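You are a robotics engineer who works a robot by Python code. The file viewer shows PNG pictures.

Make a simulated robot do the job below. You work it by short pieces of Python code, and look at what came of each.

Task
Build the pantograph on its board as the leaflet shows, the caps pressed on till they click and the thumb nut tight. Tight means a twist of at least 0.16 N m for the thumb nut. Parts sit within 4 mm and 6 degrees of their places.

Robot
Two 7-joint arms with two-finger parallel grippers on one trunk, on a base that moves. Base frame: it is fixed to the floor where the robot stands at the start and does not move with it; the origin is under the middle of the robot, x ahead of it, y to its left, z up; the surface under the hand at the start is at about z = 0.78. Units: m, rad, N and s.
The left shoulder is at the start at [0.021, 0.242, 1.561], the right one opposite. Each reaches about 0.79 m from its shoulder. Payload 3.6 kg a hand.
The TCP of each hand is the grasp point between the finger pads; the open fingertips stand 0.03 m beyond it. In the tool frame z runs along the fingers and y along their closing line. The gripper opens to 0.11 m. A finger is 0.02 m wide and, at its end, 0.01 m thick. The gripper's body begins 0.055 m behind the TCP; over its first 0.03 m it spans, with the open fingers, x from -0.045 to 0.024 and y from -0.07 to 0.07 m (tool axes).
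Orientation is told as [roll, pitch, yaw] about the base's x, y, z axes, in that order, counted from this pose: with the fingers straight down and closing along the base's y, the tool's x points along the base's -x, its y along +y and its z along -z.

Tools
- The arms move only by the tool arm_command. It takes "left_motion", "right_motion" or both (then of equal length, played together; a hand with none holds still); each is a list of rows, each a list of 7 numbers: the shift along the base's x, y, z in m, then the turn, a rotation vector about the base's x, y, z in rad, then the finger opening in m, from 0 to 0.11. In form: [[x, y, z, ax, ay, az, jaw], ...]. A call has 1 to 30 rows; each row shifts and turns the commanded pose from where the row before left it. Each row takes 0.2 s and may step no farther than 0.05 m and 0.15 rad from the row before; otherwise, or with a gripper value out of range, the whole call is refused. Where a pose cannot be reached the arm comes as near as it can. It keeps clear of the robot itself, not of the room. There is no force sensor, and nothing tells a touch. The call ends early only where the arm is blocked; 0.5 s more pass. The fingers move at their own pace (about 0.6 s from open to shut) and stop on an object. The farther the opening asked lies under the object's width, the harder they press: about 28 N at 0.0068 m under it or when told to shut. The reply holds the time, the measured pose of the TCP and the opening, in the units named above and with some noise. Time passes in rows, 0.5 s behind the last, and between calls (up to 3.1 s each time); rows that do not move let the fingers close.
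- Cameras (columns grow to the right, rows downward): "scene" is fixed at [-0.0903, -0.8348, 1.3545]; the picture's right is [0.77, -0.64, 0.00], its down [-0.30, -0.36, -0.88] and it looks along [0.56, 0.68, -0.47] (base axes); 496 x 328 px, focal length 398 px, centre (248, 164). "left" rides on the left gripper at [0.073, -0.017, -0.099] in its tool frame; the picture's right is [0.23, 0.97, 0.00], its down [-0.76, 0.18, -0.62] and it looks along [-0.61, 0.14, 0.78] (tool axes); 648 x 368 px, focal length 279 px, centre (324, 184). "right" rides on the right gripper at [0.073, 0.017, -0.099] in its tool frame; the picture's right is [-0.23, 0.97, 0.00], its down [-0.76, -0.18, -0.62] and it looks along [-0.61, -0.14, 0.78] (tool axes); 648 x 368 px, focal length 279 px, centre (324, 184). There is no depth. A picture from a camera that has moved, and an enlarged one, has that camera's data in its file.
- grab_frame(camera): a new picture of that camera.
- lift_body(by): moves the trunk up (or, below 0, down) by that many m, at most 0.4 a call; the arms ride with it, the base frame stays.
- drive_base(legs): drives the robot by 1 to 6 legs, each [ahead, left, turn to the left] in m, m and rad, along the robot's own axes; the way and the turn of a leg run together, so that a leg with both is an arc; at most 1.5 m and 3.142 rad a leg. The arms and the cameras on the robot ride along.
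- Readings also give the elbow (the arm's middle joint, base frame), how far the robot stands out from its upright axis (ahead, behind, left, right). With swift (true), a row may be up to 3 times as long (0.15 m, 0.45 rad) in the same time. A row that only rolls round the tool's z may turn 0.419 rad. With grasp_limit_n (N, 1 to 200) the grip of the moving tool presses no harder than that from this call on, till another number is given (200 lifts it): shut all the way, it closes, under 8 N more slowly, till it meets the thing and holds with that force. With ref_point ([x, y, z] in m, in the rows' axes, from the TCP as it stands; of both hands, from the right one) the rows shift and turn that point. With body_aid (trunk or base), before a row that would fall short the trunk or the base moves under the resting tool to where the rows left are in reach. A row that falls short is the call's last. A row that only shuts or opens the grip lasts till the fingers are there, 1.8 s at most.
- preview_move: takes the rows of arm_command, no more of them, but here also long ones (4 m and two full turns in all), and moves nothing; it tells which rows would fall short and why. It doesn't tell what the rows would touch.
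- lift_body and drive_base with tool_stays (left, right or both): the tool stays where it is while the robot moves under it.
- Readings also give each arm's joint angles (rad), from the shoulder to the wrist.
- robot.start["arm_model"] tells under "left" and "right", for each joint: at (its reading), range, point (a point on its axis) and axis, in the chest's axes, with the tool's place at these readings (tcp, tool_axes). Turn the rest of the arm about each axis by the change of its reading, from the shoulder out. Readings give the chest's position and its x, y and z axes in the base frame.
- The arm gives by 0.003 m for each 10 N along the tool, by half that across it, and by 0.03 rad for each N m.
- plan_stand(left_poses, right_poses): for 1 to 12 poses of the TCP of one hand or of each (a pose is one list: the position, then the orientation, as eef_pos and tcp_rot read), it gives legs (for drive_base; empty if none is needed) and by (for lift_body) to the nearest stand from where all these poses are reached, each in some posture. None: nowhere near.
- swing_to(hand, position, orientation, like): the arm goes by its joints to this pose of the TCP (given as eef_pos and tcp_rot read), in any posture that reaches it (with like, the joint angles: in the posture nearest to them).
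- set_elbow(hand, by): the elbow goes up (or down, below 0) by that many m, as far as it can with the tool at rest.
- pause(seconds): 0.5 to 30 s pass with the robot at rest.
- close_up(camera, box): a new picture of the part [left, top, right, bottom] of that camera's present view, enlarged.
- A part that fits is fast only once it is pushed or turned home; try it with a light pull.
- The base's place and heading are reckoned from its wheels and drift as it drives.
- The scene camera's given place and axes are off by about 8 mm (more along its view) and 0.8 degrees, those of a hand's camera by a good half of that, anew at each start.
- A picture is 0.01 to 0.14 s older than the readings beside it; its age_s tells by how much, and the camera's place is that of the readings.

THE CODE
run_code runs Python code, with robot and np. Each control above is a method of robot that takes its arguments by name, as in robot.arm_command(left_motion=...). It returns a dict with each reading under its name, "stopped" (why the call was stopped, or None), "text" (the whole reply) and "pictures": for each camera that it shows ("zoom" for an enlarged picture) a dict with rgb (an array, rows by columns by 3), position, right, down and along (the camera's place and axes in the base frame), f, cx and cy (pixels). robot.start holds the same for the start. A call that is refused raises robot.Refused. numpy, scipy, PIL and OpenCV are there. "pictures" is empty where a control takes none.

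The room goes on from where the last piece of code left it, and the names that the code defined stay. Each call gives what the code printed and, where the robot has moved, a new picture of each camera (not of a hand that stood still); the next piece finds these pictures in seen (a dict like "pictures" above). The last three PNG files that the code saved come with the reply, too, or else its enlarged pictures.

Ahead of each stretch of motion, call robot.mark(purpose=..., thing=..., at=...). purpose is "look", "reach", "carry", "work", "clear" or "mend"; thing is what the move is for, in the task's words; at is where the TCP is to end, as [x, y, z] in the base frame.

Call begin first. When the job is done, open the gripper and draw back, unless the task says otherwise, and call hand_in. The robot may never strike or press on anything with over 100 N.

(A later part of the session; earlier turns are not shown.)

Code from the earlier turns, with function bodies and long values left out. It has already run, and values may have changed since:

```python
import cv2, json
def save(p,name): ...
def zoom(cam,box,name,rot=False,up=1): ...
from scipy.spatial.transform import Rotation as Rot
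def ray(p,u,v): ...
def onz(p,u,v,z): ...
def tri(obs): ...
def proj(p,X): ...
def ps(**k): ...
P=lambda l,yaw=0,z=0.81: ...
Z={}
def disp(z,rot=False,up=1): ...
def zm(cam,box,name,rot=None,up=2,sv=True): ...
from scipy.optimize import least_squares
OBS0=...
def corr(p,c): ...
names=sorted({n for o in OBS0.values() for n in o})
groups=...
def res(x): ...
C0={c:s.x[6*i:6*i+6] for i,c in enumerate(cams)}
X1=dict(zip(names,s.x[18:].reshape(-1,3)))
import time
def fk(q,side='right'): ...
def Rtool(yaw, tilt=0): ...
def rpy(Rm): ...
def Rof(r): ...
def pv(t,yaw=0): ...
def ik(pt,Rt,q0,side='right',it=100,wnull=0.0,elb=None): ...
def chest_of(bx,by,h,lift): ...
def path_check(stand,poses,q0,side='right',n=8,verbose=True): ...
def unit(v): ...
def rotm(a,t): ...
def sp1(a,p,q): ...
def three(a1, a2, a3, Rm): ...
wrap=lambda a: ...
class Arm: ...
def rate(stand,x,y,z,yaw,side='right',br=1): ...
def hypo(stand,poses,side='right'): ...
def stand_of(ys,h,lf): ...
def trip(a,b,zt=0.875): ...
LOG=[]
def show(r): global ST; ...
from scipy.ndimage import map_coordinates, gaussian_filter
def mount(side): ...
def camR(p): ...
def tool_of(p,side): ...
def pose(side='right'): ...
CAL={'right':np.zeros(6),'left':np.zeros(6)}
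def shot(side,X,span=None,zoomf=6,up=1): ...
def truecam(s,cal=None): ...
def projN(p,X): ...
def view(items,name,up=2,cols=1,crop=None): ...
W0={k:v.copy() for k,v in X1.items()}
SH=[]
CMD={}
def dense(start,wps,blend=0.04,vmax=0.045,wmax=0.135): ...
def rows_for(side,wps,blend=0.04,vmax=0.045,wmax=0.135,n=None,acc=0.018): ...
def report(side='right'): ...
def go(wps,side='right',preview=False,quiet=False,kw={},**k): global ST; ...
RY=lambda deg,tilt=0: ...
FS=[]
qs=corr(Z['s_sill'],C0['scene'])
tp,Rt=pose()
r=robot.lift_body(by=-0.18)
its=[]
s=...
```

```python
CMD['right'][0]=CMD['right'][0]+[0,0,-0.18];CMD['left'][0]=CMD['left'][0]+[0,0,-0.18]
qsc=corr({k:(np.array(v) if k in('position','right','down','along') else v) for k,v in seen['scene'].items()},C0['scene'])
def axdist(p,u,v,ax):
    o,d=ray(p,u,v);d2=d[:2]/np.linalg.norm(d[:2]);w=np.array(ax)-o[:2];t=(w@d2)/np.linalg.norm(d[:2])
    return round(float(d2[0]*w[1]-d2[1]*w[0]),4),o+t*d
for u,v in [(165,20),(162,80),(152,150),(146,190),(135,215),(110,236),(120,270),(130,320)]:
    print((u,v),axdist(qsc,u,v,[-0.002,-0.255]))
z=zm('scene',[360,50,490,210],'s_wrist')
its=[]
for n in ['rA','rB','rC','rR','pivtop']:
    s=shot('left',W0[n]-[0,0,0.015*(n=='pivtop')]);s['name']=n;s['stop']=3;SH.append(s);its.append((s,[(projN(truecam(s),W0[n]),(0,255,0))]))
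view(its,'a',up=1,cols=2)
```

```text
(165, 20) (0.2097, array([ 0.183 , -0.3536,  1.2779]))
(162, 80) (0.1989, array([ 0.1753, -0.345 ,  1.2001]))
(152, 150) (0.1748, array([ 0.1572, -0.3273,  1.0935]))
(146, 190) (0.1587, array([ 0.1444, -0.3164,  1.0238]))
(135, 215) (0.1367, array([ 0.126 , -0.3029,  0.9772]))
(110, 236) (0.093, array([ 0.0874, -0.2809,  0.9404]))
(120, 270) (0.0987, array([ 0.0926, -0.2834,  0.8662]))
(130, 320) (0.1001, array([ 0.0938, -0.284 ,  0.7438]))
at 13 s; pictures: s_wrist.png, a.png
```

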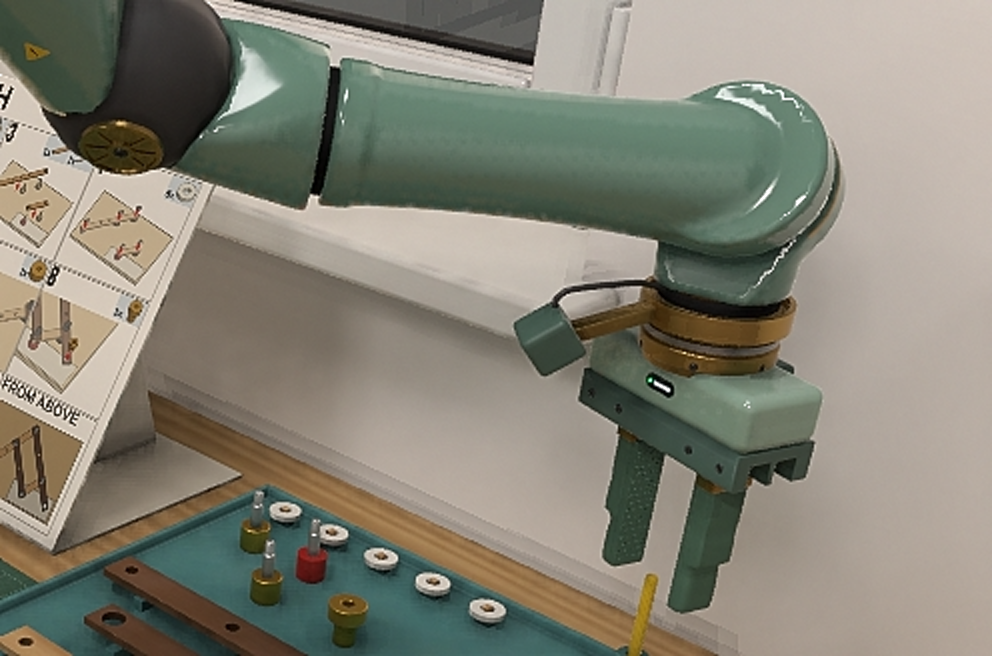

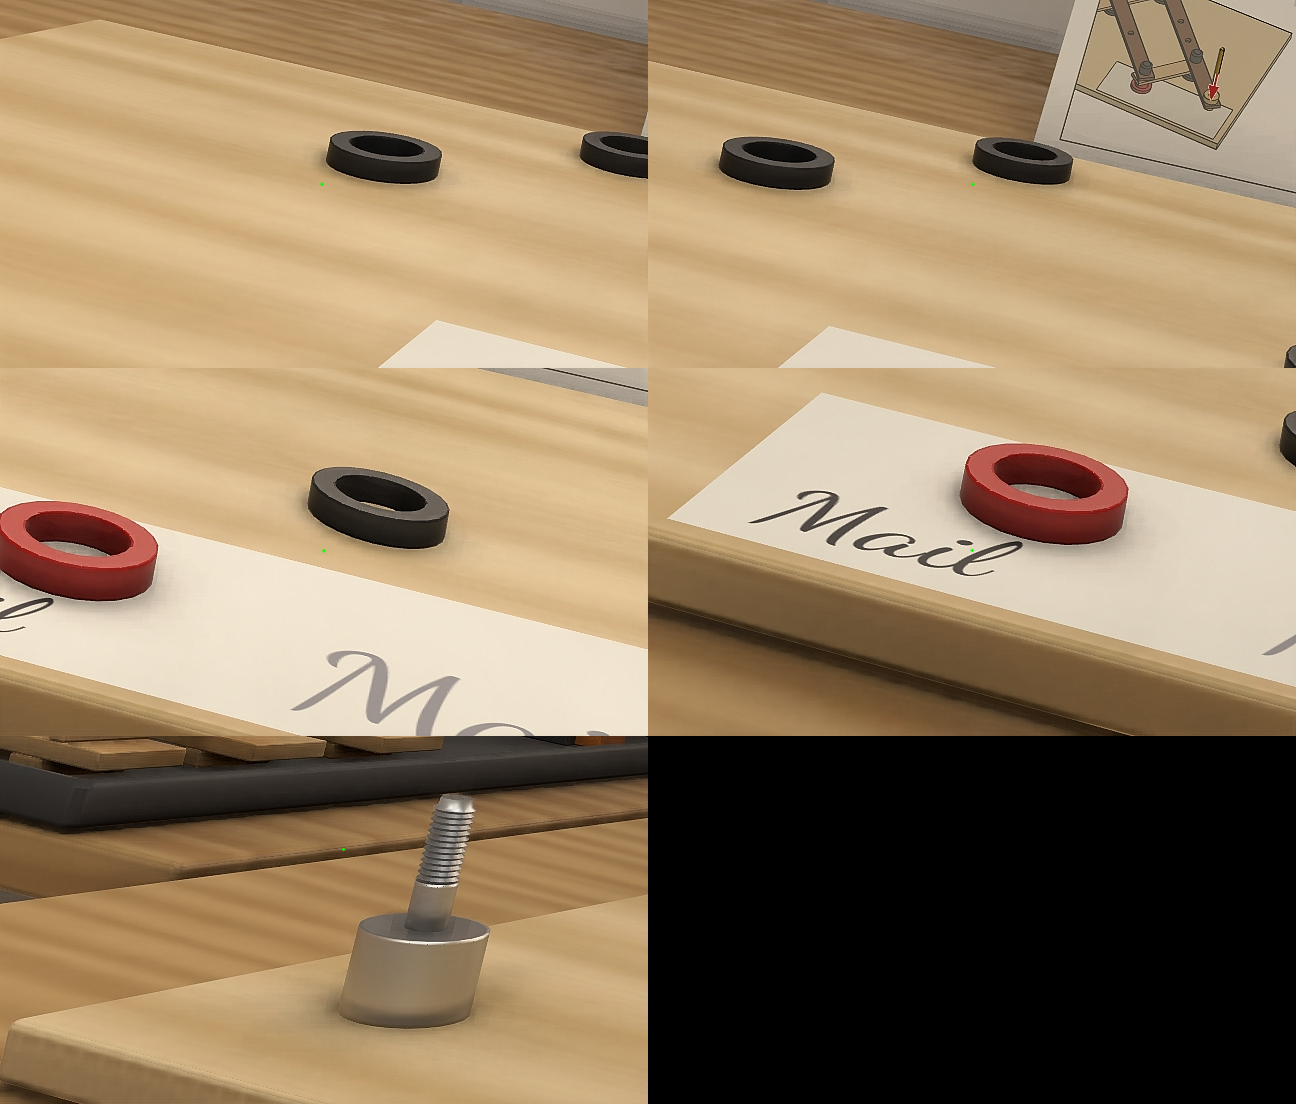

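```python
r=robot.lift_body(by=-0.23,tool_stays='both');show(r);print(r['chest axes'],r['stands out'])
report('right');report('left')
```

```text
t 16.7 stopped None
left [0.1308, 0.2165, 0.9326] [0.002, -0.993, -0.004] 0.11 q [0.757, 0.216, -0.637, 1.84, 1.513, -1.496, -0.061] el [-0.2376, 0.0682, 0.9038]
right [0.6714, -0.4854, 0.9341] [-0.002, -0.001, -0.348] 0.04 q [0.59, 1.112, 2.196, 1.398, 1.11, 2.515, 1.312] el [0.5432, -0.2423, 1.0333]
base [-0.0035, -0.2594, 1.38] chest [0.0117, -0.1917, 1.1517]
[[0.1824, 0.9665, -0.1808], [-0.9826, 0.1855, 0.0003], [0.0338, 0.1776, 0.9835]] [0.559, 0.318, 0.358, 0.759]
right at [ 0.6689 -0.4857  0.9335] rpy [ -0.09  -0.11 -19.99] err mm [-1.08 -0.74  1.47] err mrad [-2.1 -1.3  0.2]
left at [0.1294 0.2168 0.9335] rpy [  0.16 -57.    -0.24] err mm [-0.58 -0.23  1.54] err mrad [ 1.5 -0.1 -1.8]
at 17 s; pictures: scene
```

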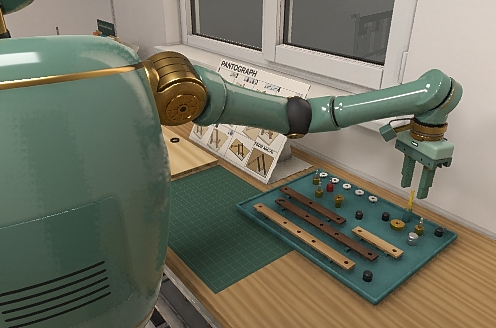

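```python
from matplotlib.path import Path as MPath
```

```text
Traceback (most recent call last):
  File "code27", line 2, in <module>
    from matplotlib.path import Path as MPath
ModuleNotFoundError: No module named 'matplotlib'
at 17 s; pictures: none, as the robot has not moved
```

```python
# shapes in mm; profile = closed polygon (r,z), z from the part's underside
DIM=dict(ring_ri=9.5,ring_ro=14.5,ring_h=6.5,pin_r=9.0,pin_h=17.,pin_rs=3.7,pin_zs=36.,pin_rt=3.0,pin_zt=46.,
 w_ri=4.2,w_ro=10.5,w_h=4.,cap_r=8.,cap_h=15.5,cap_rt=5.3,cap_zt=18.,wt_r=11.,wt_h=22.,wt_rt=9.,wt_zt=24.,nut_r=16.,nut_ri=4.3,nut_h=12.,
 piv_r=12.,piv_h=17.,piv_rs=3.7,piv_zt=45.,hole_r=4.2,bar_h=6.,big_r=7.5,bu_r=11.,bu_h=30.,bu_rs=7.,bu_zs=19.,bu_ri=4.,pen_r=3.5,pen_l=80.)
def prof(kind,D):
    if kind=='ring': p=[(D['ring_ri'],0),(D['ring_ro'],0),(D['ring_ro'],D['ring_h']),(D['ring_ri'],D['ring_h'])]
    elif kind=='pin': p=[(0,0),(D['pin_r'],0),(D['pin_r'],D['pin_h']),(D['pin_rs'],D['pin_h']),(D['pin_rs'],D['pin_zs']),(D['pin_rt'],D['pin_zs']+0.7),(D['pin_rt'],D['pin_zt']-1.2),(D['pin_rt']-1.0,D['pin_zt']),(0,D['pin_zt'])]
    elif kind=='washer': p=[(D['w_ri'],0),(D['w_ro'],0),(D['w_ro'],D['w_h']),(D['w_ri'],D['w_h'])]
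    elif kind=='cap': p=[(0,0),(D['cap_r'],0),(D['cap_r'],D['cap_h']),(D['cap_rt'],D['cap_zt']),(0,D['cap_zt'])]
    elif kind=='weight': p=[(0,0),(D['wt_r'],0),(D['wt_r'],D['wt_h']),(D['wt_rt'],D['wt_zt']),(0,D['wt_zt'])]
    elif kind=='nut': p=[(D['nut_ri'],0),(D['nut_r'],0),(D['nut_r'],D['nut_h']),(D['nut_ri'],D['nut_h'])]
    elif kind=='pivot': p=[(0,0),(D['piv_r'],0),(D['piv_r'],D['piv_h']),(D['piv_rs'],D['piv_h']),(D['piv_rs'],D['piv_zt']-1.5),(D['piv_rs']-1.2,D['piv_zt']),(0,D['piv_zt'])]
    elif kind=='hole': p=[(D['hole_r'],0),(60,0),(60,D['bar_h']),(D['hole_r'],D['bar_h'])]
    elif kind=='bighole': p=[(D['big_r'],0),(60,0),(60,D['bar_h']),(D['big_r'],D['bar_h'])]
    elif kind=='bush': p=[(D['bu_ri'],0),(D['bu_rs'],0),(D['bu_rs'],D['bu_zs']),(D['bu_r'],D['bu_zs']),(D['bu_r'],D['bu_h']),(D['bu_ri'],D['bu_h'])]
    elif kind=='pencil': p=[(0,0),(D['pen_r'],8),(D['pen_r'],D['pen_l']),(0,D['pen_l'])]
    return np.array(p,float)/1000
def inside(pr,r,z):
    ins=np.zeros(r.shape,bool);n=len(pr)
    for i in range(n):
        (r0,z0),(r1,z1)=pr[i],pr[(i+1)%n]
        if z0==z1: continue
        ins^=((z0>z)!=(z1>z))&(r<(r1-r0)*(z-z0)/(z1-z0)+r0)
    return ins
TT=np.r_[np.arange(0.0006,0.03,0.0004),np.arange(0.03,0.13,0.001)]
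def occluded(P,cam,solids=(),boxes=()):
    d=cam-P;d/=np.linalg.norm(d,axis=1)[:,None];Q=P[:,None,:]+d[:,None,:]*TT[None,:,None];occ=np.zeros(len(P),bool)
    for pr,c,Ra in solids:
        q=(Q-c)@Ra;r=np.hypot(q[...,0],q[...,1]);z=q[...,2];e=0.00012
        occ|=(inside(pr,r+e,z)&inside(pr,np.maximum(r-e,1e-6),z)&inside(pr,r+1e-7,z+e)&inside(pr,r+1e-7,z-e)).any(1)
    for c,Ra,lo,hi in boxes:
        o=(P-c)@Ra;dd=(cam-P)@Ra;dd[np.abs(dd)<1e-9]=1e-9;t0=(lo-o)/dd;t1=(hi-o)/dd
        a=np.minimum(t0,t1).max(1);b=np.maximum(t0,t1).min(1);occ|=(a<b)&(b>0.002)&(a<1)
    return occ
def finger_boxes(tp,Rt,gap):
    B=[];g=gap/2-0.0005
    for s in(1,-1):
        for (w,t,z0,z1) in[(0.0115,0.0135,-0.06,0.031),(0.0125,0.021,-0.06,0.005)]:
            B.append((tp,Rt,np.array([-w,min(s*g,s*(g+t)),z0]),np.array([w,max(s*g,s*(g+t)),z1])))
    B.append((tp,Rt,np.array([-0.045,-0.075,-0.09]),np.array([0.026,0.075,-0.052])))
    return B
def pts_of(S,pr,c,Ra=np.eye(3)):
    i=S[:,0].astype(int);t=S[:,1];a=S[:,2];j=(i+1)%len(pr)
    r=pr[i,0]*(1-t)+pr[j,0]*t;z=pr[i,1]*(1-t)+pr[j,1]*t
    return c+np.c_[r*np.cos(a),r*np.sin(a),z]@Ra.T
def samples(kind,c,cam,D,Ra=np.eye(3),solids=(),boxes=(),use=None,zr=None):
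    pr=prof(kind,D);S=[];T=[];o=(cam['position']-c)@Ra;az=np.arctan2(o[1],o[0]);dist=np.hypot(o[0],o[1])
    for i,(r,z) in enumerate(pr):
        if r==0 or r>0.05 or (use is not None and i not in use): continue
        if use is None and kind in('pin','pivot') and i==3: continue
        if use is None and kind=='pin' and i==5: continue
        if use is None and kind=='bush' and i==2: continue
        for a in np.linspace(0,2*np.pi,max(16,int(r*1000*6)),endpoint=False): S.append((i,0,a));T.append((-np.sin(a),np.cos(a),0))
    for i in range(len(pr)):
        (r0,z0),(r1,z1)=pr[i],pr[(i+1)%len(pr)]
        if r0==r1 and 0<r0<0.05 and z1>z0 and dist>r0 and (use is None or i in use):
            for s in(1,-1):
                for t in np.linspace(0,1,int((z1-z0)*1000)+3)[1:-1]: S.append((i,t,az+s*np.arccos(r0/dist)));T.append((0,0,1))
    S=np.array(S);T=np.array(T,float)@Ra.T;P=pts_of(S,pr,c,Ra)
    ok=~occluded(P,cam['position'],[(pr,c,Ra)]+list(solids),boxes)
    if zr is not None: ok&=(P[:,2]>=zr[0])&(P[:,2]<=zr[1])
    S,T,P=S[ok],T[ok],P[ok];uv=projN(cam,P);t2=projN(cam,P+1e-5*T)-uv;nr=np.c_[-t2[:,1],t2[:,0]];nr/=np.linalg.norm(nr,axis=1)[:,None]+1e-12
    return S,uv,nr
def grads(s):
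    if 'gx' not in s:
        im=np.sqrt(s['rgb'].astype(np.float32)/255+0.01)*255
        s['gx']=np.stack([gaussian_filter(im[...,k],1.0,order=(0,1)) for k in range(3)],-1).astype(np.float16);s['gy']=np.stack([gaussian_filter(im[...,k],1.0,order=(1,0)) for k in range(3)],-1).astype(np.float16)
    return s['gx'].astype(np.float32),s['gy'].astype(np.float32)
def gnorm(G,uv,nr):
    mx=(uv[...,0]-0.5).astype(np.float32);my=(uv[...,1]-0.5).astype(np.float32)
    gx=cv2.remap(G[0],mx,my,cv2.INTER_LINEAR,borderValue=0);gy=cv2.remap(G[1],mx,my,cv2.INTER_LINEAR,borderValue=0)
    return np.linalg.norm(gx*nr[:,0][:,None,None]+gy*nr[:,1][:,None,None],axis=-1)
def coarse(G,uv,nr,w):
    st=1.5 if w<40 else 2.5;g=np.arange(-w,w+0.1,st);sh=np.array(np.meshgrid(g,g)).reshape(2,-1).T
    sc_=np.minimum(gnorm(G,uv[:,None,:]+sh[None],nr),10).mean(0);return sh[np.argmax(sc_)]
def edges(G,uv,nr,w,thr=2.0):
    t=np.arange(-w,w+0.01,0.25);g=gnorm(G,uv[:,None,:]+nr[:,None,:]*t[None,:,None],nr)
    pk=np.zeros_like(g,bool);pk[:,1:-1]=(g[:,1:-1]>=g[:,:-2])&(g[:,1:-1]>=g[:,2:])
    k=np.argmax(g*pk*np.exp(-0.5*(t/(0.7*w))**2),1);gm=g[np.arange(len(k)),k]
    wt=np.maximum(g-0.7*gm[:,None],0)*(np.abs(t[None]-t[k][:,None])<=2.5);tt=(wt*t).sum(1)/(wt.sum(1)+1e-9)
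    H,W=G[0].shape[:2];e=uv+nr*tt[:,None];ok=(gm>thr)&pk[np.arange(len(k)),k]&(e[:,0]>3)&(e[:,0]<W-3)&(e[:,1]>3)&(e[:,1]<H-3)
    return e,ok,np.minimum(gm/8,1)
def fit(shots,kind,c0,free='xy',dims=(),w0=0,Ra=np.eye(3),solids=(),boxes=None,use=None,zr=None,tilt=False,ws=(8,5,3,3),D=None,zsig=None):
    """fit a round part to one or more pictures; returns centre of its underside etc."""
    D=dict(DIM if D is None else D);c=np.array(c0,float);fi=['xyz'.index(k) for k in free];cams=[truecam(s) for s in shots];Gs=[grads(s) for s in shots]
    def bx(s): return (finger_boxes(s['tp'],s['Rt'],s.get('gap',0.04)) if s['side']=='right' else [])+list(boxes or [])+list(s.get('boxes',[]))
    sh=[np.zeros(2) for s in shots];z_in=c[2]
    for it,w in enumerate(ws):
        ob=[]
        for k,(s,cam,G) in enumerate(zip(shots,cams,Gs)):
            S,uv,nr=samples(kind,c,cam,D,Ra,solids,bx(s),use,zr)
            if len(S)==0: ob.append((S,uv,nr,np.zeros(0)));continue
            if it==0 and w0: uv=uv+coarse(G,uv,nr,w0)
            e,ok,wt=edges(G,uv,nr,w);ob.append((S[ok],e[ok],nr[ok],wt[ok]))
        def un(x):
            cc=c.copy();cc[fi]+=x[:len(fi)]/1000;DD=dict(D)
            for j,d in enumerate(dims): DD[d]+=x[len(fi)+j]
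            RR=Rot.from_rotvec([x[-2]/50,x[-1]/50,0]).as_matrix()@Ra if tilt else Ra
            return cc,DD,RR
        def rs(x):
            cc,DD,RR=un(x);pr=prof(kind,DD)
            return np.concatenate([((projN(cam,pts_of(S,pr,cc,RR))-e)*nr).sum(1)*wt for cam,(S,e,nr,wt) in zip(cams,ob) if len(S)]+[x*0.02]+([[(cc[2]-z_in)/zsig]] if zsig else []))
        x0=np.zeros(len(fi)+len(dims)+2*tilt)
        if it==0: x0=least_squares(rs,x0,loss='soft_l1').x
        so=least_squares(rs,x0,loss='cauchy',f_scale=max(0.7,w/4));c,D,Ra=un(so.x)
    rr=so.fun[:sum(len(o[0]) for o in ob)]
    return dict(c=c,D=D,Ra=Ra,ob=ob,med=float(np.median(np.abs(rr))),n=len(rr),items=[(s,[(projN(cam,pts_of(samples(kind,c,cam,D,Ra,solids,bx(s),use,zr)[0],prof(kind,D),c,Ra)),(0,255,0))]) for s,cam in zip(shots,cams)])
KIND=dict(rA='ring',rB='ring',rC='ring',rR='ring',pivtop='pivot',W1='washer',W2='washer',W3='washer',W4='washer',W5='washer',nut='nut',weight='weight',cap1='cap',cap2='cap',cap3='cap',cap4='cap',pin1='pin',pin2='pin',pin3='pin',pinR='pin',bush='bush')
ZB=dict(ring=0.783,pivot=0.783,washer=0.784,nut=0.781,weight=0.776,cap=0.776,pin=0.776,bush=0.776)
DS=dict(ring=['ring_ri','ring_ro','ring_h'],pivot=['piv_r','piv_h','piv_rs','piv_zt'],washer=['w_ri','w_ro','w_h'],nut=['nut_r','nut_ri','nut_h'],weight=['wt_r','wt_h','wt_rt','wt_zt'],cap=['cap_r','cap_h','cap_rt','cap_zt'],pin=['pin_r','pin_h','pin_rs','pin_zs','pin_rt','pin_zt'])
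its=[]
for s in SH:
    if s['side']=='left': s['gap']=0.11
    elif s['stop']==1: s['gap']=0.11
    k=KIND[s['name']];c0=np.r_[W0[s['name']][:2],ZB[k]]
    if k=='washer' and s['stop']==2 and s['name']=='W4': continue
    f=fit([s],k,c0,dims=DS[k],w0=130 if (s['side']=='left' and s['stop']==3) else 50);s['fit']=f
    print(s['name'],s['side'],s['stop'],f['c'],{d:round(f['D'][d],2) for d in DS[k]},round(f['med'],2),f['n'])
    if s['stop']==3: its+=f['items']
view(its,'a',up=1,cols=3)
```

```text
rA right 1 [0.4674 0.3702 0.783 ] {'ring_ri': np.float64(10.67), 'ring_ro': np.float64(16.01), 'ring_h': np.float64(5.58)} 0.09 150
rA left 1 [0.4788 0.3698 0.783 ] {'ring_ri': np.float64(10.64), 'ring_ro': np.float64(16.0), 'ring_h': np.float64(6.01)} 0.19 247
rB right 1 [0.5356 0.3114 0.783 ] {'ring_ri': np.float64(10.65), 'ring_ro': np.float64(16.01), 'ring_h': np.float64(5.6)} 0.11 250
rB left 1 [0.5474 0.3118 0.783 ] {'ring_ri': np.float64(10.78), 'ring_ro': np.float64(15.98), 'ring_h': np.float64(6.18)} 0.28 249
rC right 1 [0.3949 0.1995 0.783 ] {'ring_ri': np.float64(10.74), 'ring_ro': np.float64(16.03), 'ring_h': np.float64(5.86)} 0.16 253
rC left 1 [0.4078 0.1997 0.783 ] {'ring_ri': np.float64(10.76), 'ring_ro': np.float64(16.0), 'ring_h': np.float64(6.2)} 0.22 251
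rR right 1 [0.3267 0.2585 0.783 ] {'ring_ri': np.float64(10.69), 'ring_ro': np.float64(16.07), 'ring_h': np.float64(5.43)} 0.12 249
rR left 1 [0.3394 0.2579 0.783 ] {'ring_ri': np.float64(10.63), 'ring_ro': np.float64(16.06), 'ring_h': np.float64(5.84)} 0.14 250
W5 right 2 [ 0.7442 -0.3531  0.784 ] {'w_ri': np.float64(4.53), 'w_ro': np.float64(11.2), 'w_h': np.float64(3.98)} 0.15 151
nut right 2 [ 0.6886 -0.4609  0.781 ] {'nut_r': np.float64(16.43), 'nut_ri': np.float64(4.44), 'nut_h': np.float64(-0.0)} 0.41 250
weight right 2 [ 0.6637 -0.5125  0.776 ] {'wt_r': np.float64(11.19), 'wt_h': np.float64(21.67), 'wt_rt': np.float64(9.21), 'wt_zt': np.float64(23.33)} 0.23 195
cap3 right 2 [ 0.6994 -0.4211  0.776 ] {'cap_r': np.float64(8.49), 'cap_h': np.float64(9.2), 'cap_rt': np.float64(5.65), 'cap_zt': np.float64(21.11)} 0.36 123
cap4 right 2 [ 0.7416 -0.5364  0.776 ] {'cap_r': np.float64(8.87), 'cap_h': np.float64(15.79), 'cap_rt': np.float64(5.69), 'cap_zt': np.float64(18.48)} 0.4 142
pin3 right 2 [ 0.7094 -0.5041  0.776 ] {'pin_r': np.float64(10.24), 'pin_h': np.float64(17.13), 'pin_rs': np.float64(4.02), 'pin_zs': np.float64(34.49), 'pin_rt': np.float64(3.17), 'pin_zt': np.float64(43.51)} 0.29 219
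W4 right 3 [ 0.7463 -0.3076  0.784 ] {'w_ri': np.float64(4.58), 'w_ro': np.float64(11.31), 'w_h': np.float64(4.05)} 0.14 144
W5 right 3 [ 0.7459 -0.3507  0.784 ] {'w_ri': np.float64(4.6), 'w_ro': np.float64(11.29), 'w_h': np.float64(4.05)} 0.17 146
nut right 3 [ 0.688  -0.4591  0.781 ] {'nut_r': np.float64(16.18), 'nut_ri': np.float64(4.4), 'nut_h': np.float64(11.05)} 0.6 201
weight right 3 [ 0.6649 -0.5117  0.776 ] {'wt_r': np.float64(11.3), 'wt_h': np.float64(21.74), 'wt_rt': np.float64(9.31), 'wt_zt': np.float64(23.58)} 0.19 197
cap3 right 3 [ 0.7011 -0.419   0.776 ] {'cap_r': np.float64(8.65), 'cap_h': np.float64(14.72), 'cap_rt': np.float64(6.03), 'cap_zt': np.float64(19.15)} 0.59 133
cap4 right 3 [ 0.7436 -0.5358  0.776 ] {'cap_r': np.float64(8.96), 'cap_h': np.float64(15.75), 'cap_rt': np.float64(6.04), 'cap_zt': np.float64(19.04)} 0.49 146
pin3 right 3 [ 0.7113 -0.5033  0.776 ] {'pin_r': np.float64(10.37), 'pin_h': np.float64(17.13), 'pin_rs': np.float64(4.12), 'pin_zs': np.float64(33.83), 'pin_rt': np.float64(3.13), 'pin_zt': np.float64(43.62)} 0.23 218
rA left 3 [0.52   0.3677 0.783 ] {'ring_ri': np.float64(11.41), 'ring_ro': np.float64(17.23), 'ring_h': np.float64(6.51)} 0.24 239
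rB left 3 [0.5931 0.3044 0.783 ] {'ring_ri': np.float64(11.35), 'ring_ro': np.float64(17.22), 'ring_h': np.float64(6.51)} 0.21 239
rC left 3 [0.4454 0.1841 0.783 ] {'ring_ri': np.float64(11.56), 'ring_ro': np.float64(17.39), 'ring_h': np.float64(6.65)} 0.28 253
rR left 3 [0.3718 0.2481 0.783 ] {'ring_ri': np.float64(11.62), 'ring_ro': np.float64(17.35), 'ring_h': np.float64(6.61)} 0.39 259
pivtop left 3 [0.3737 0.4946 0.783 ] {'piv_r': np.float64(12.98), 'piv_h': np.float64(19.6), 'piv_rs': np.float64(4.0), 'piv_zt': np.float64(50.53)} 0.41 236
at 17 s; pictures: a.png
```

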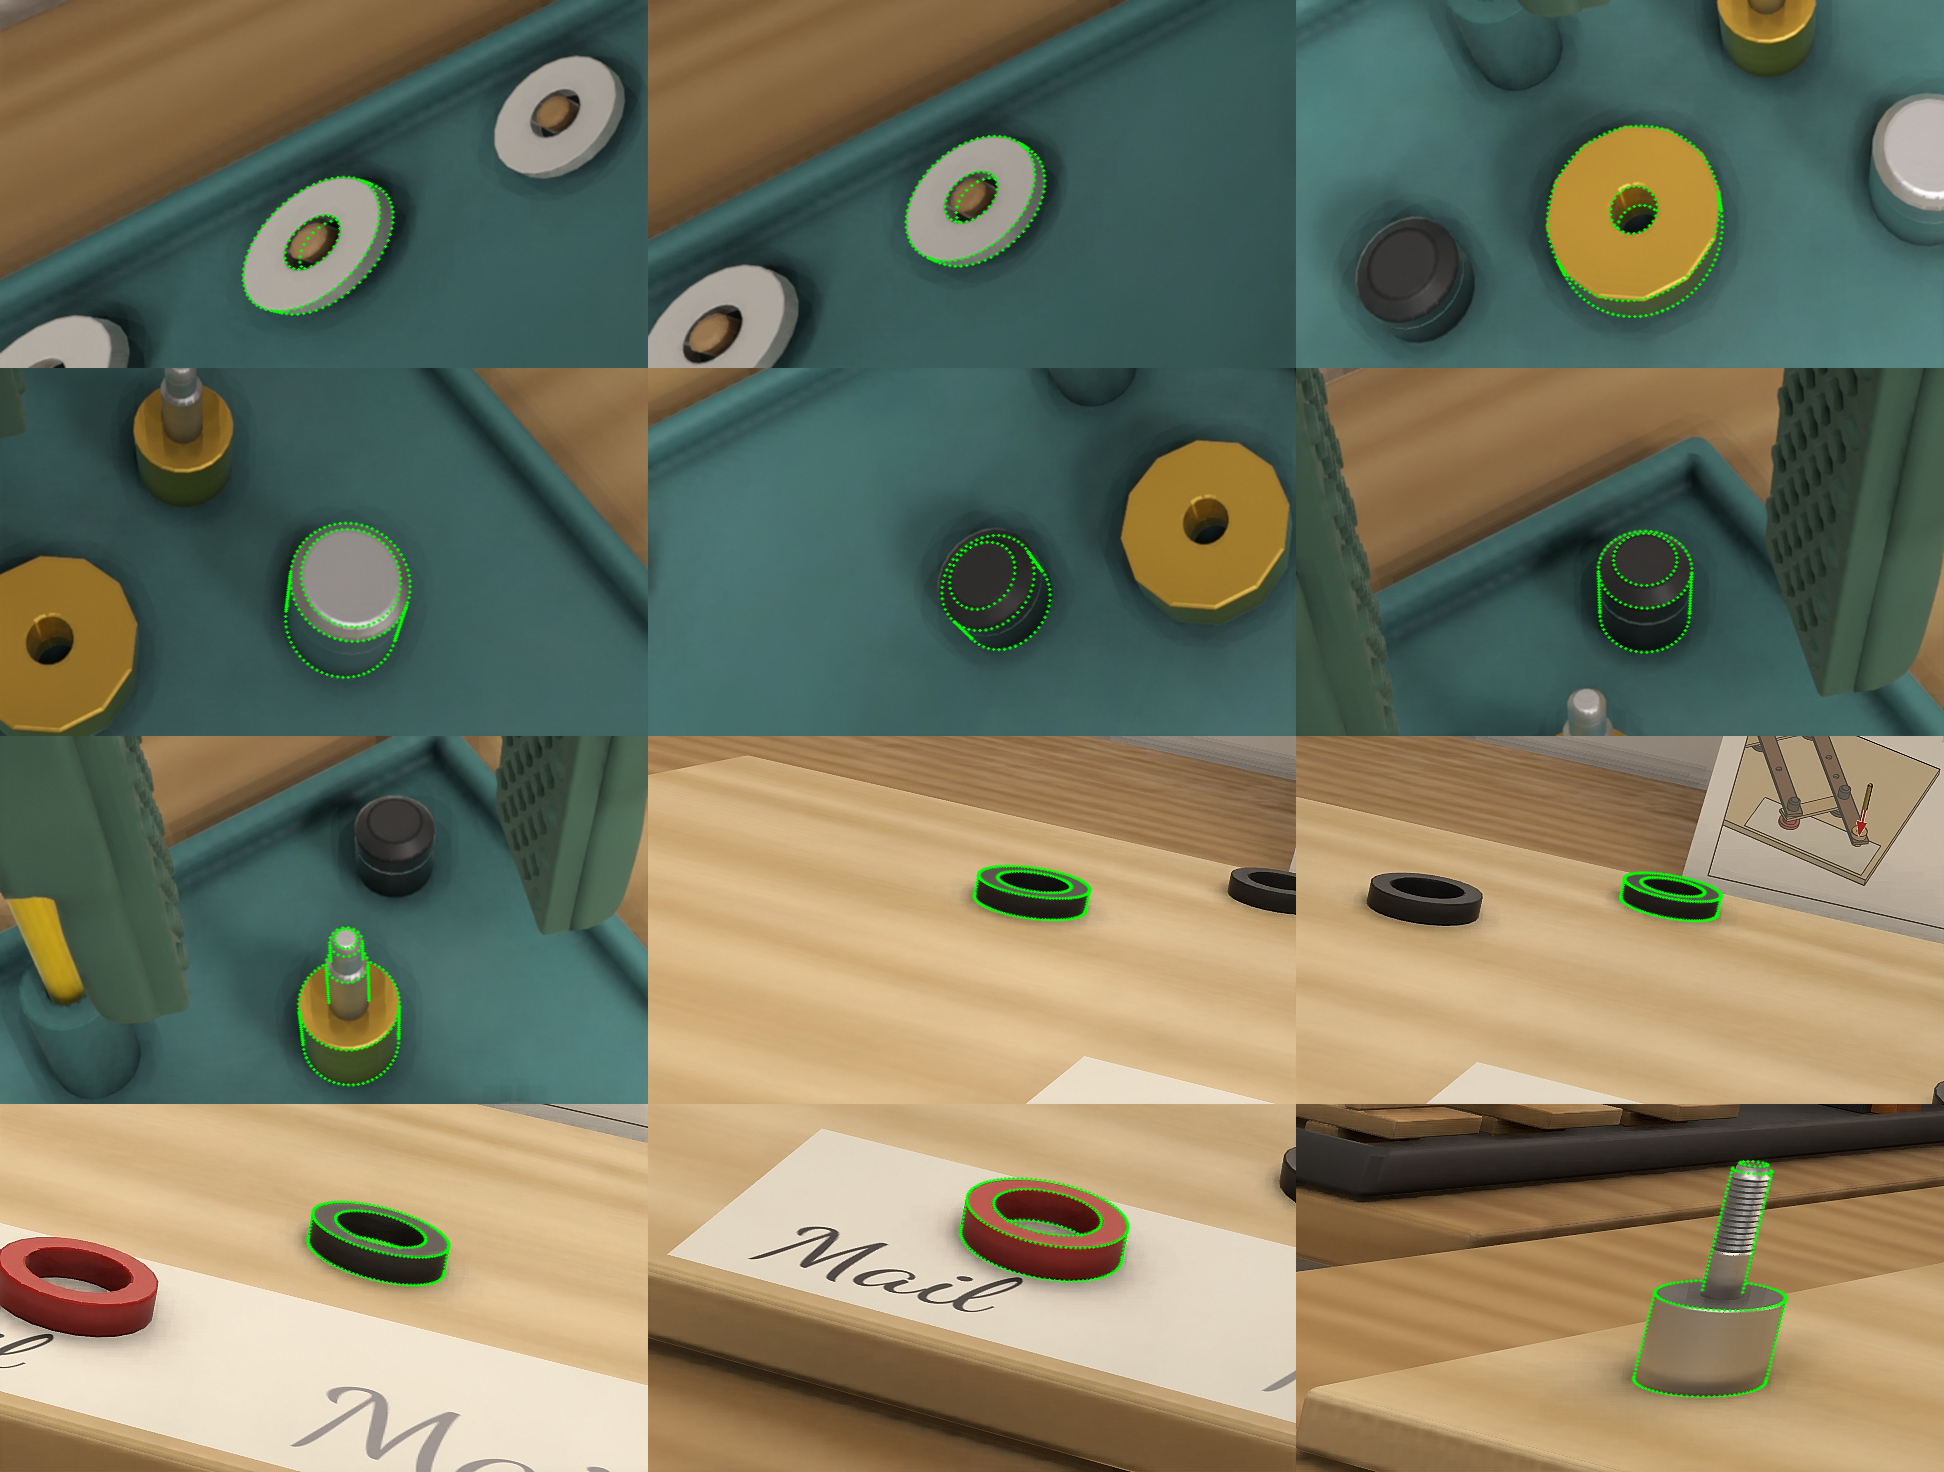

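```python
a=zm('left',[160,85,268,146],'fL1',up=2);b=zm('left',[370,130,478,191],'fL2',up=2)
LPOSE3=pose('left')
```

```text
at 17 s; pictures: fL1.png, fL2.png
```

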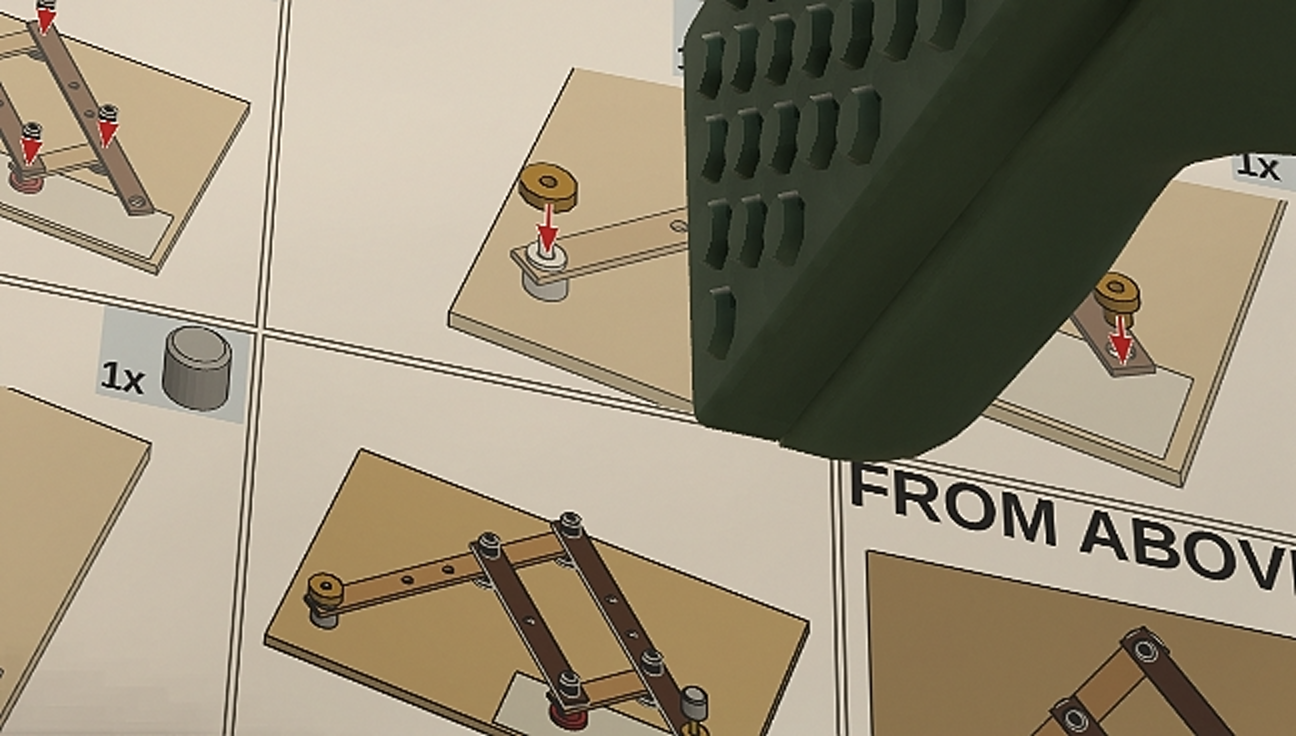

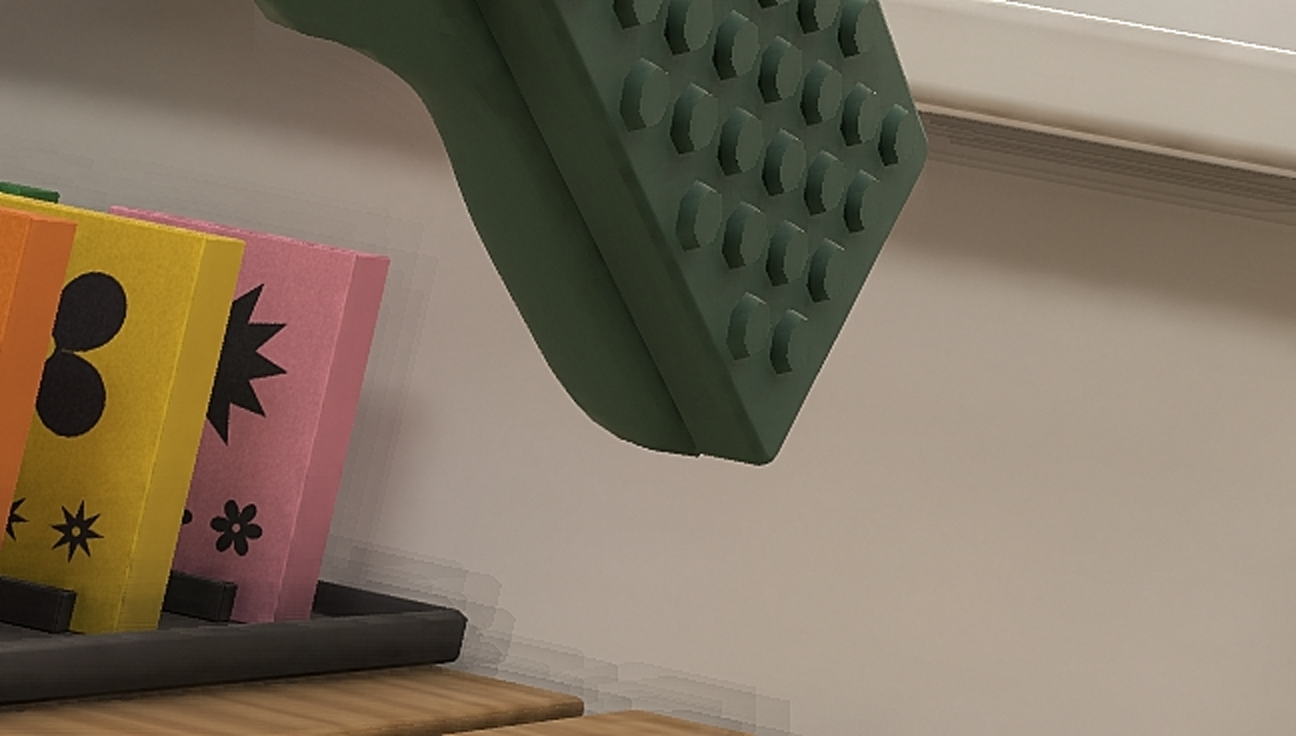

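```python
def undisp(p,u,v,up=2):
    """displayed pixel of a zm picture -> normalised camera coords (unrotated camera)"""
    x,y=(u-p['cx'])/p['f'],(v-p['cy'])/p['f']
    return np.array([-x,-y]) if p.get('rot') else np.array([x,y])
def unshot(s,u,v,up=2):
    H,W=s['rgb'].shape[:2];return np.array([(W-u/up-s['cx'])/s['f'],(H-v/up-s['cy'])/s['f']])
FO=[] # side,gap,sign y,which,normalised coords
for sg,wh,uv in[(-1,'n',(582,459)),(-1,'f',(409,131)),(-1,'j',(651,446))]: FO.append(('right',0.1101,sg,wh,undisp(Z['fR1_110'],*uv)))
for sg,wh,uv in[(1,'n',(952,447)),(1,'f',(962,48)),(1,'j',(864,466))]: FO.append(('right',0.1101,sg,wh,undisp(Z['fR2_110'],*uv)))
for sg,wh,uv in[(1,'n',(577,502)),(1,'j',(497,519))]: FO.append(('right',0.04,sg,wh,unshot(FS[1],*uv)))
for sg,wh,uv in[(-1,'n',(621,485)),(-1,'f',(497,145)),(-1,'j',(692,471))]: FO.append(('right',0.04,sg,wh,unshot(FS[2],*uv)))
for sg,wh,uv in[(-1,'n',(695,422)),(-1,'f',(684,35)),(-1,'j',(779,440))]: FO.append(('left',0.11,sg,wh,undisp(Z['fL1'],*uv)))
for sg,wh,uv in[(1,'n',(770,467)),(1,'f',(929,150)),(1,'j',(700,454))]: FO.append(('left',0.11,sg,wh,undisp(Z['fL2'],*uv)))
TP0={s:tool_of(robot.start['pictures'][s],s) for s in('left','right')}
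class Par:
    def __init__(s): s.v={};s.sig={}
    def add(s,k,val,sig=None):
        if k not in s.v: s.v[k]=np.atleast_1d(np.array(val,float));s.sig[k]=sig
    def pack(s): return np.concatenate(list(s.v.values()))
    def un(s,x):
        o={};i=0
        for k,v in s.v.items(): o[k]=x[i:i+len(v)];i+=len(v)
        return o
def ncoord(side,cal,Xt):
    t,Rm=mount(side);d=(Rot.from_rotvec(cal[3:]).as_matrix()@Rm).T@(Xt-t-cal[:3]);return d[:2]/d[2]
LEVEL=dict(ring='zb',pivot='zb',washer='zw',nut='zn',weight='zt',cap='zt',pin='zt',bush='zt',hole='zbar',bighole='zbar')
LEV0=dict(zb=783.,zw=784.,zn=781.,zt=776.,zbar=787.)
def BA(shots,verbose=True,posesig=(0.15,0.3)):
    P=Par();P.add('right',CAL['right']*1000);P.add('left',CAL['left']*1000);P.add('fing',[9.7,0.7,4.0]);P.add('scene',C0['scene']*1000)
    eps=sorted({s['epoch'] for s in shots}|{0})
    for e in eps:
        if e!=1: P.add(('ep',e),EP.get(e,np.zeros(3))*1000)
    for s in shots:
        k=KIND[s['name']];P.add(('xy',s['name']),W0[s['name']][:2]*1000);P.add(LEVEL[k],LEV0[LEVEL[k]]);P.add(('pose',s['side'],s['stop']),np.zeros(6))
        for d in DS[k]: P.add(d,DIM[d])
    for n in names:
        P.add(('xy',n),W0[n][:2]*1000)
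    gi={n:i for i,g in enumerate(groups) for n in g}
    for n in names: P.add(('z0',gi.get(n,n)),X1[n][2]*1000)
    def toep(X,e,p):
        if e==1: return X
        t=p[('ep',e)]/1000;return (X-[0.5,0,0])@rotm([0,0,1],t[2]).T+[0.5+t[0],t[1],0]
    def rs(x,parts=False):
        p=P.un(x);cal={k:p[k]/1000 for k in('right','left')};R=[];D={**DIM,**{k:v[0] for k,v in p.items() if k in DIM}}
        for side,gap,sg,wh,nc in FO:
            w,d1,d2=p['fing']/1000;Xt=np.array([-w if wh=='f' else w,sg*(gap/2+(d2 if wh=='j' else d1)),0.03])
            R.append((ncoord(side,cal[side],Xt)-nc)*3349/(3.0 if wh=='f' else 2.0))
        nf=len(R)
        for s in shots:
            k=KIND[s['name']];S,e,nr,wt=s['fit']['ob'][0];dp=p[('pose',s['side'],s['stop'])]/1000
            cam=truecam(dict(side=s['side'],f=s['f'],cx=s['cx'],cy=s['cy'],tp=s['tp']+dp[:3],Rt=Rot.from_rotvec(dp[3:]).as_matrix()@s['Rt']),cal)
            c=toep(np.r_[p[('xy',s['name'])],p[LEVEL[k]]]/1000,s['epoch'],p)
            R.append(((projN(cam,pts_of(S,prof(k,D),c))-e)*nr).sum(1)*wt/2.5)
        ns=len(R)
        for kk,o in OBS0.items():
            z=Z[kk];X=toep(np.array([np.r_[p[('xy',n)],p[('z0',gi.get(n,n))]] for n in o])/1000,0,p);uv=np.array(list(o.values()),float)
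            if z['cam']=='scene': R.append((projN(corr(z,p['scene']/1000),X)-uv).ravel()/2.0)
            else:
                cam=truecam(dict(side=z['cam'],f=1,cx=0,cy=0,tp=TP0[z['cam']][0],Rt=TP0[z['cam']][1]),cal)
                R.append((projN(cam,X)-np.array([undisp(z,*q) for q in uv])).ravel()*z['f']/2.0)
        n0=len(R)
        R.append(np.r_[p['right'][:3]/4,p['right'][3:]/6,p['left'][:3]/4,p['left'][3:]/6,(p['fing']-[9.7,0.7,4])/[1,1,2],p['scene']/10,(p[('xy','penciltop')][0]-745)/10])
        R.append(np.array([(p[('z0',4)][0]-p['zb'][0])/0.3,(p[('z0',5)][0]-p['zb'][0]-D['ring_h'])/0.5,(p[('z0',3)][0]-p['zt'][0]-D['pin_zt'])/1.5,(p[('z0',2)][0]-p['zt'][0]-D['cap_zt'])/1]))
        for k,v in p.items():
            if k[0]=='pose': R.append(np.r_[v[:3]/posesig[0],v[3:]/posesig[1]])
            elif k[0]=='ep': R.append(v/50)
            elif k in DIM: R.append((v-DIM[k])/3)
            elif k[0]=='xy': R.append((v-W0[k[1]][:2]*1000)/100)
        if parts: return R,nf,ns,n0
        return np.concatenate(R)
    so=least_squares(rs,P.pack(),loss='soft_l1',max_nfev=25);p=P.un(so.x);sd=P.un(np.sqrt(np.diag(np.linalg.pinv(so.jac.T@so.jac))))
    R,nf,ns,n0=rs(so.x,True)
    if verbose:
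        print('finger rms',np.sqrt(np.mean(np.concatenate(R[:nf])**2)).round(2),'edge med px',np.round([np.median(np.abs(r))*2.5 for r in R[nf:ns]],2),'obs0 rms',np.round([np.sqrt(np.mean(r**2))*2 for r in R[ns:n0]],2))
        for k in p:
            if k in('right','left','fing','scene') or k in LEV0 or k[0] in('ep','pose'): print(k,p[k].round(2),'+-',sd[k].round(2))
        print({k:round(float(v[0]),2) for k,v in p.items() if k in DIM})
    return p
EP={}
DIM.update(ring_ri=10.6,ring_ro=16,ring_h=6,pin_r=10,pin_rs=4,pin_zs=33.5,pin_zt=43,w_ri=4.5,w_ro=11,cap_r=8.8,cap_rt=5.8,nut_h=11,piv_zt=47,piv_h=18)
use=[s for s in SH if 'fit' in s and not(s['name'] in('cap3',) or (s['name']=='nut' and s['stop']==2))]
t0=time.time();pBA=BA(use);print(time.time()-t0)
```

```text
finger rms 3.06 edge med px [0.45 0.17 0.43 0.36 0.33 0.21 0.39 0.28 0.2  0.36 0.63 0.37 0.14 0.18
 0.68 0.24 0.71 0.4  0.18 0.17 0.25 0.27 0.46] obs0 rms [1.12 2.25 1.8  3.7  1.89]
right [ 3.37 -3.63  1.48 -0.2  -2.28 -0.01] +- [0.81 0.27 1.37 1.29 1.08 1.28]
left [ 6.38  3.52 -1.95 -6.62 -5.    0.6 ] +- [0.72 0.21 1.18 0.7  0.52 1.06]
fing [ 9.46 -0.4   3.02] +- [0.1  0.49 0.52]
scene [ 16.08   3.65  -7.51   7.56 -11.27   8.94] +- [3.24 2.28 3.73 2.32 3.03 2.34]
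('ep', 0) [-4.24  4.2   2.89] +- [1.61 1.38 5.08]
zb [788.46] +- [1.65]
('pose', 'right', 1) [-0.    1.29  0.05  0.66  0.01  2.29] +- [0.15 0.58 0.16 0.96 0.3  1.38]
('pose', 'left', 1) [-0.07 -0.08 -0.05 -0.03 -0.1  -0.25] +- [0.18 0.18 0.16 0.3  0.32 0.42]
zw [783.34] +- [2.32]
('pose', 'right', 2) [ 5.66  2.81  1.72  0.41 -1.22  0.12] +- [3.56 2.14 1.94 0.65 2.05 0.32]
zt [776.86] +- [2.26]
('pose', 'right', 3) [ 5.82  1.32 -0.65  0.04 -0.05 -0.08] +- [3.48 2.17 1.19 0.3  0.3  0.3 ]
zn [779.59] +- [6.55]
('pose', 'left', 3) [-4.21  2.71 -5.17  0.83  0.12  0.21] +- [1.47 0.88 1.49 0.79 0.33 0.38]
{'ring_ri': 10.57, 'ring_ro': 15.84, 'ring_h': 5.97, 'w_ri': 4.56, 'w_ro': 11.25, 'w_h': 4.02, 'wt_r': 11.15, 'wt_h': 21.45, 'wt_rt': 9.24, 'wt_zt': 23.13, 'cap_r': 8.84, 'cap_h': 15.44, 'cap_rt': 5.93, 'cap_zt': 18.63, 'pin_r': 10.2, 'pin_h': 17.17, 'pin_rs': 4.03, 'pin_zs': 33.73, 'pin_rt': 3.17, 'pin_zt': 43.31, 'nut_r': 16.21, 'nut_ri': 4.37, 'nut_h': 10.66, 'piv_r': 11.87, 'piv_h': 18.02, 'piv_rs': 3.66, 'piv_zt': 46.36}
39.93151354789734
at 17 s; pictures: none, as the robot has not moved
```

```python
def fres(side,cal,fg):
    out=[]
    for sd_,gap,sg,wh,nc in FO:
        if sd_!=side: continue
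        w,d1,d2=fg/1000;Xt=np.array([-w if wh=='f' else w,sg*(gap/2+(d2 if wh=='j' else d1)),0.03])
        out.append((ncoord(side,cal,Xt)-nc)*3349)
    return np.array(out)
for side in('right','left'):
    print(side,[(f[1],f[2],f[3]) for f in FO if f[0]==side]);print(fres(side,pBA[side]/1000,pBA['fing']).round(1).T)
    so=least_squares(lambda x:np.r_[fres(side,x[:6]/1000,x[6:]).ravel()/2,x[:3]/5,x[3:6]/8,(x[6:]-[9.7,.7,4])/2],np.r_[np.zeros(6),9.7,.7,4])
    print(so.x.round(2));print(fres(side,so.x[:6]/1000,so.x[6:]).round(1).T)
for l in LOG: 
    print(l['time'],l['right_eef_pos'],l['right_tcp_rot'],l['left_eef_pos'],l['left_tcp_rot'])
```

```text
right [(0.1101, -1, 'n'), (0.1101, -1, 'f'), (0.1101, -1, 'j'), (0.1101, 1, 'n'), (0.1101, 1, 'f'), (0.1101, 1, 'j'), (0.04, 1, 'n'), (0.04, 1, 'j'), (0.04, -1, 'n'), (0.04, -1, 'f'), (0.04, -1, 'j')]
[[ -8.7 -11.1 -10.2   1.5   1.3   1.7 -19.2 -18.   11.6   7.2   8.1]
 [ -1.2  -4.1   0.5   0.2   2.3   0.7   4.1   4.2  -4.6  -1.3  -3. ]]
[ 5.48 -3.36 -1.61 -0.44 -3.64  1.94  9.72  0.74  4.2 ]
[[ 0.6 -1.2  0.1  0.1  0.7 -0.9 -0.   0.1  1.9 -0.9 -0.5]
 [-0.1 -2.9  1.6 -1.3  1.3 -0.6  0.   0.1 -0.9  2.1  0.6]]
left [(0.11, -1, 'n'), (0.11, -1, 'f'), (0.11, -1, 'j'), (0.11, 1, 'n'), (0.11, 1, 'f'), (0.11, 1, 'j')]
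[[-0.3 -1.6 -2.   0.6 -1.8 -1. ]
 [-2.1 -1.4 -1.6  2.8  1.4  3.8]]
[ 5.67  4.25 -2.62 -3.49  1.12  4.3   9.45 -0.38  3.03]
[[ 0.6  0.  -0.6  0.6  0.2 -0.8]
 [-0.5  0.1  0.2 -0.3 -0.1  0.6]]
6.3 [0.3741, 0.034, 1.1122] [-0.001, 0.002, 1.386] [0.0133, 0.092, 1.1283] [0.0, 0.002, 1.386]
10.0 [0.6711, -0.4861, 1.1144] [-0.001, 0.001, -0.352] [0.1309, 0.2171, 1.1134] [0.002, -0.992, -0.004]
12.8 [0.6708, -0.4872, 0.9335] [-0.002, -0.001, -0.348] [0.1312, 0.2163, 0.9322] [0.004, -0.994, -0.002]
16.7 [0.6714, -0.4854, 0.9341] [-0.002, -0.001, -0.348] [0.1308, 0.2165, 0.9326] [0.002, -0.993, -0.004]
at 17 s; pictures: none, as the robot has not moved
```

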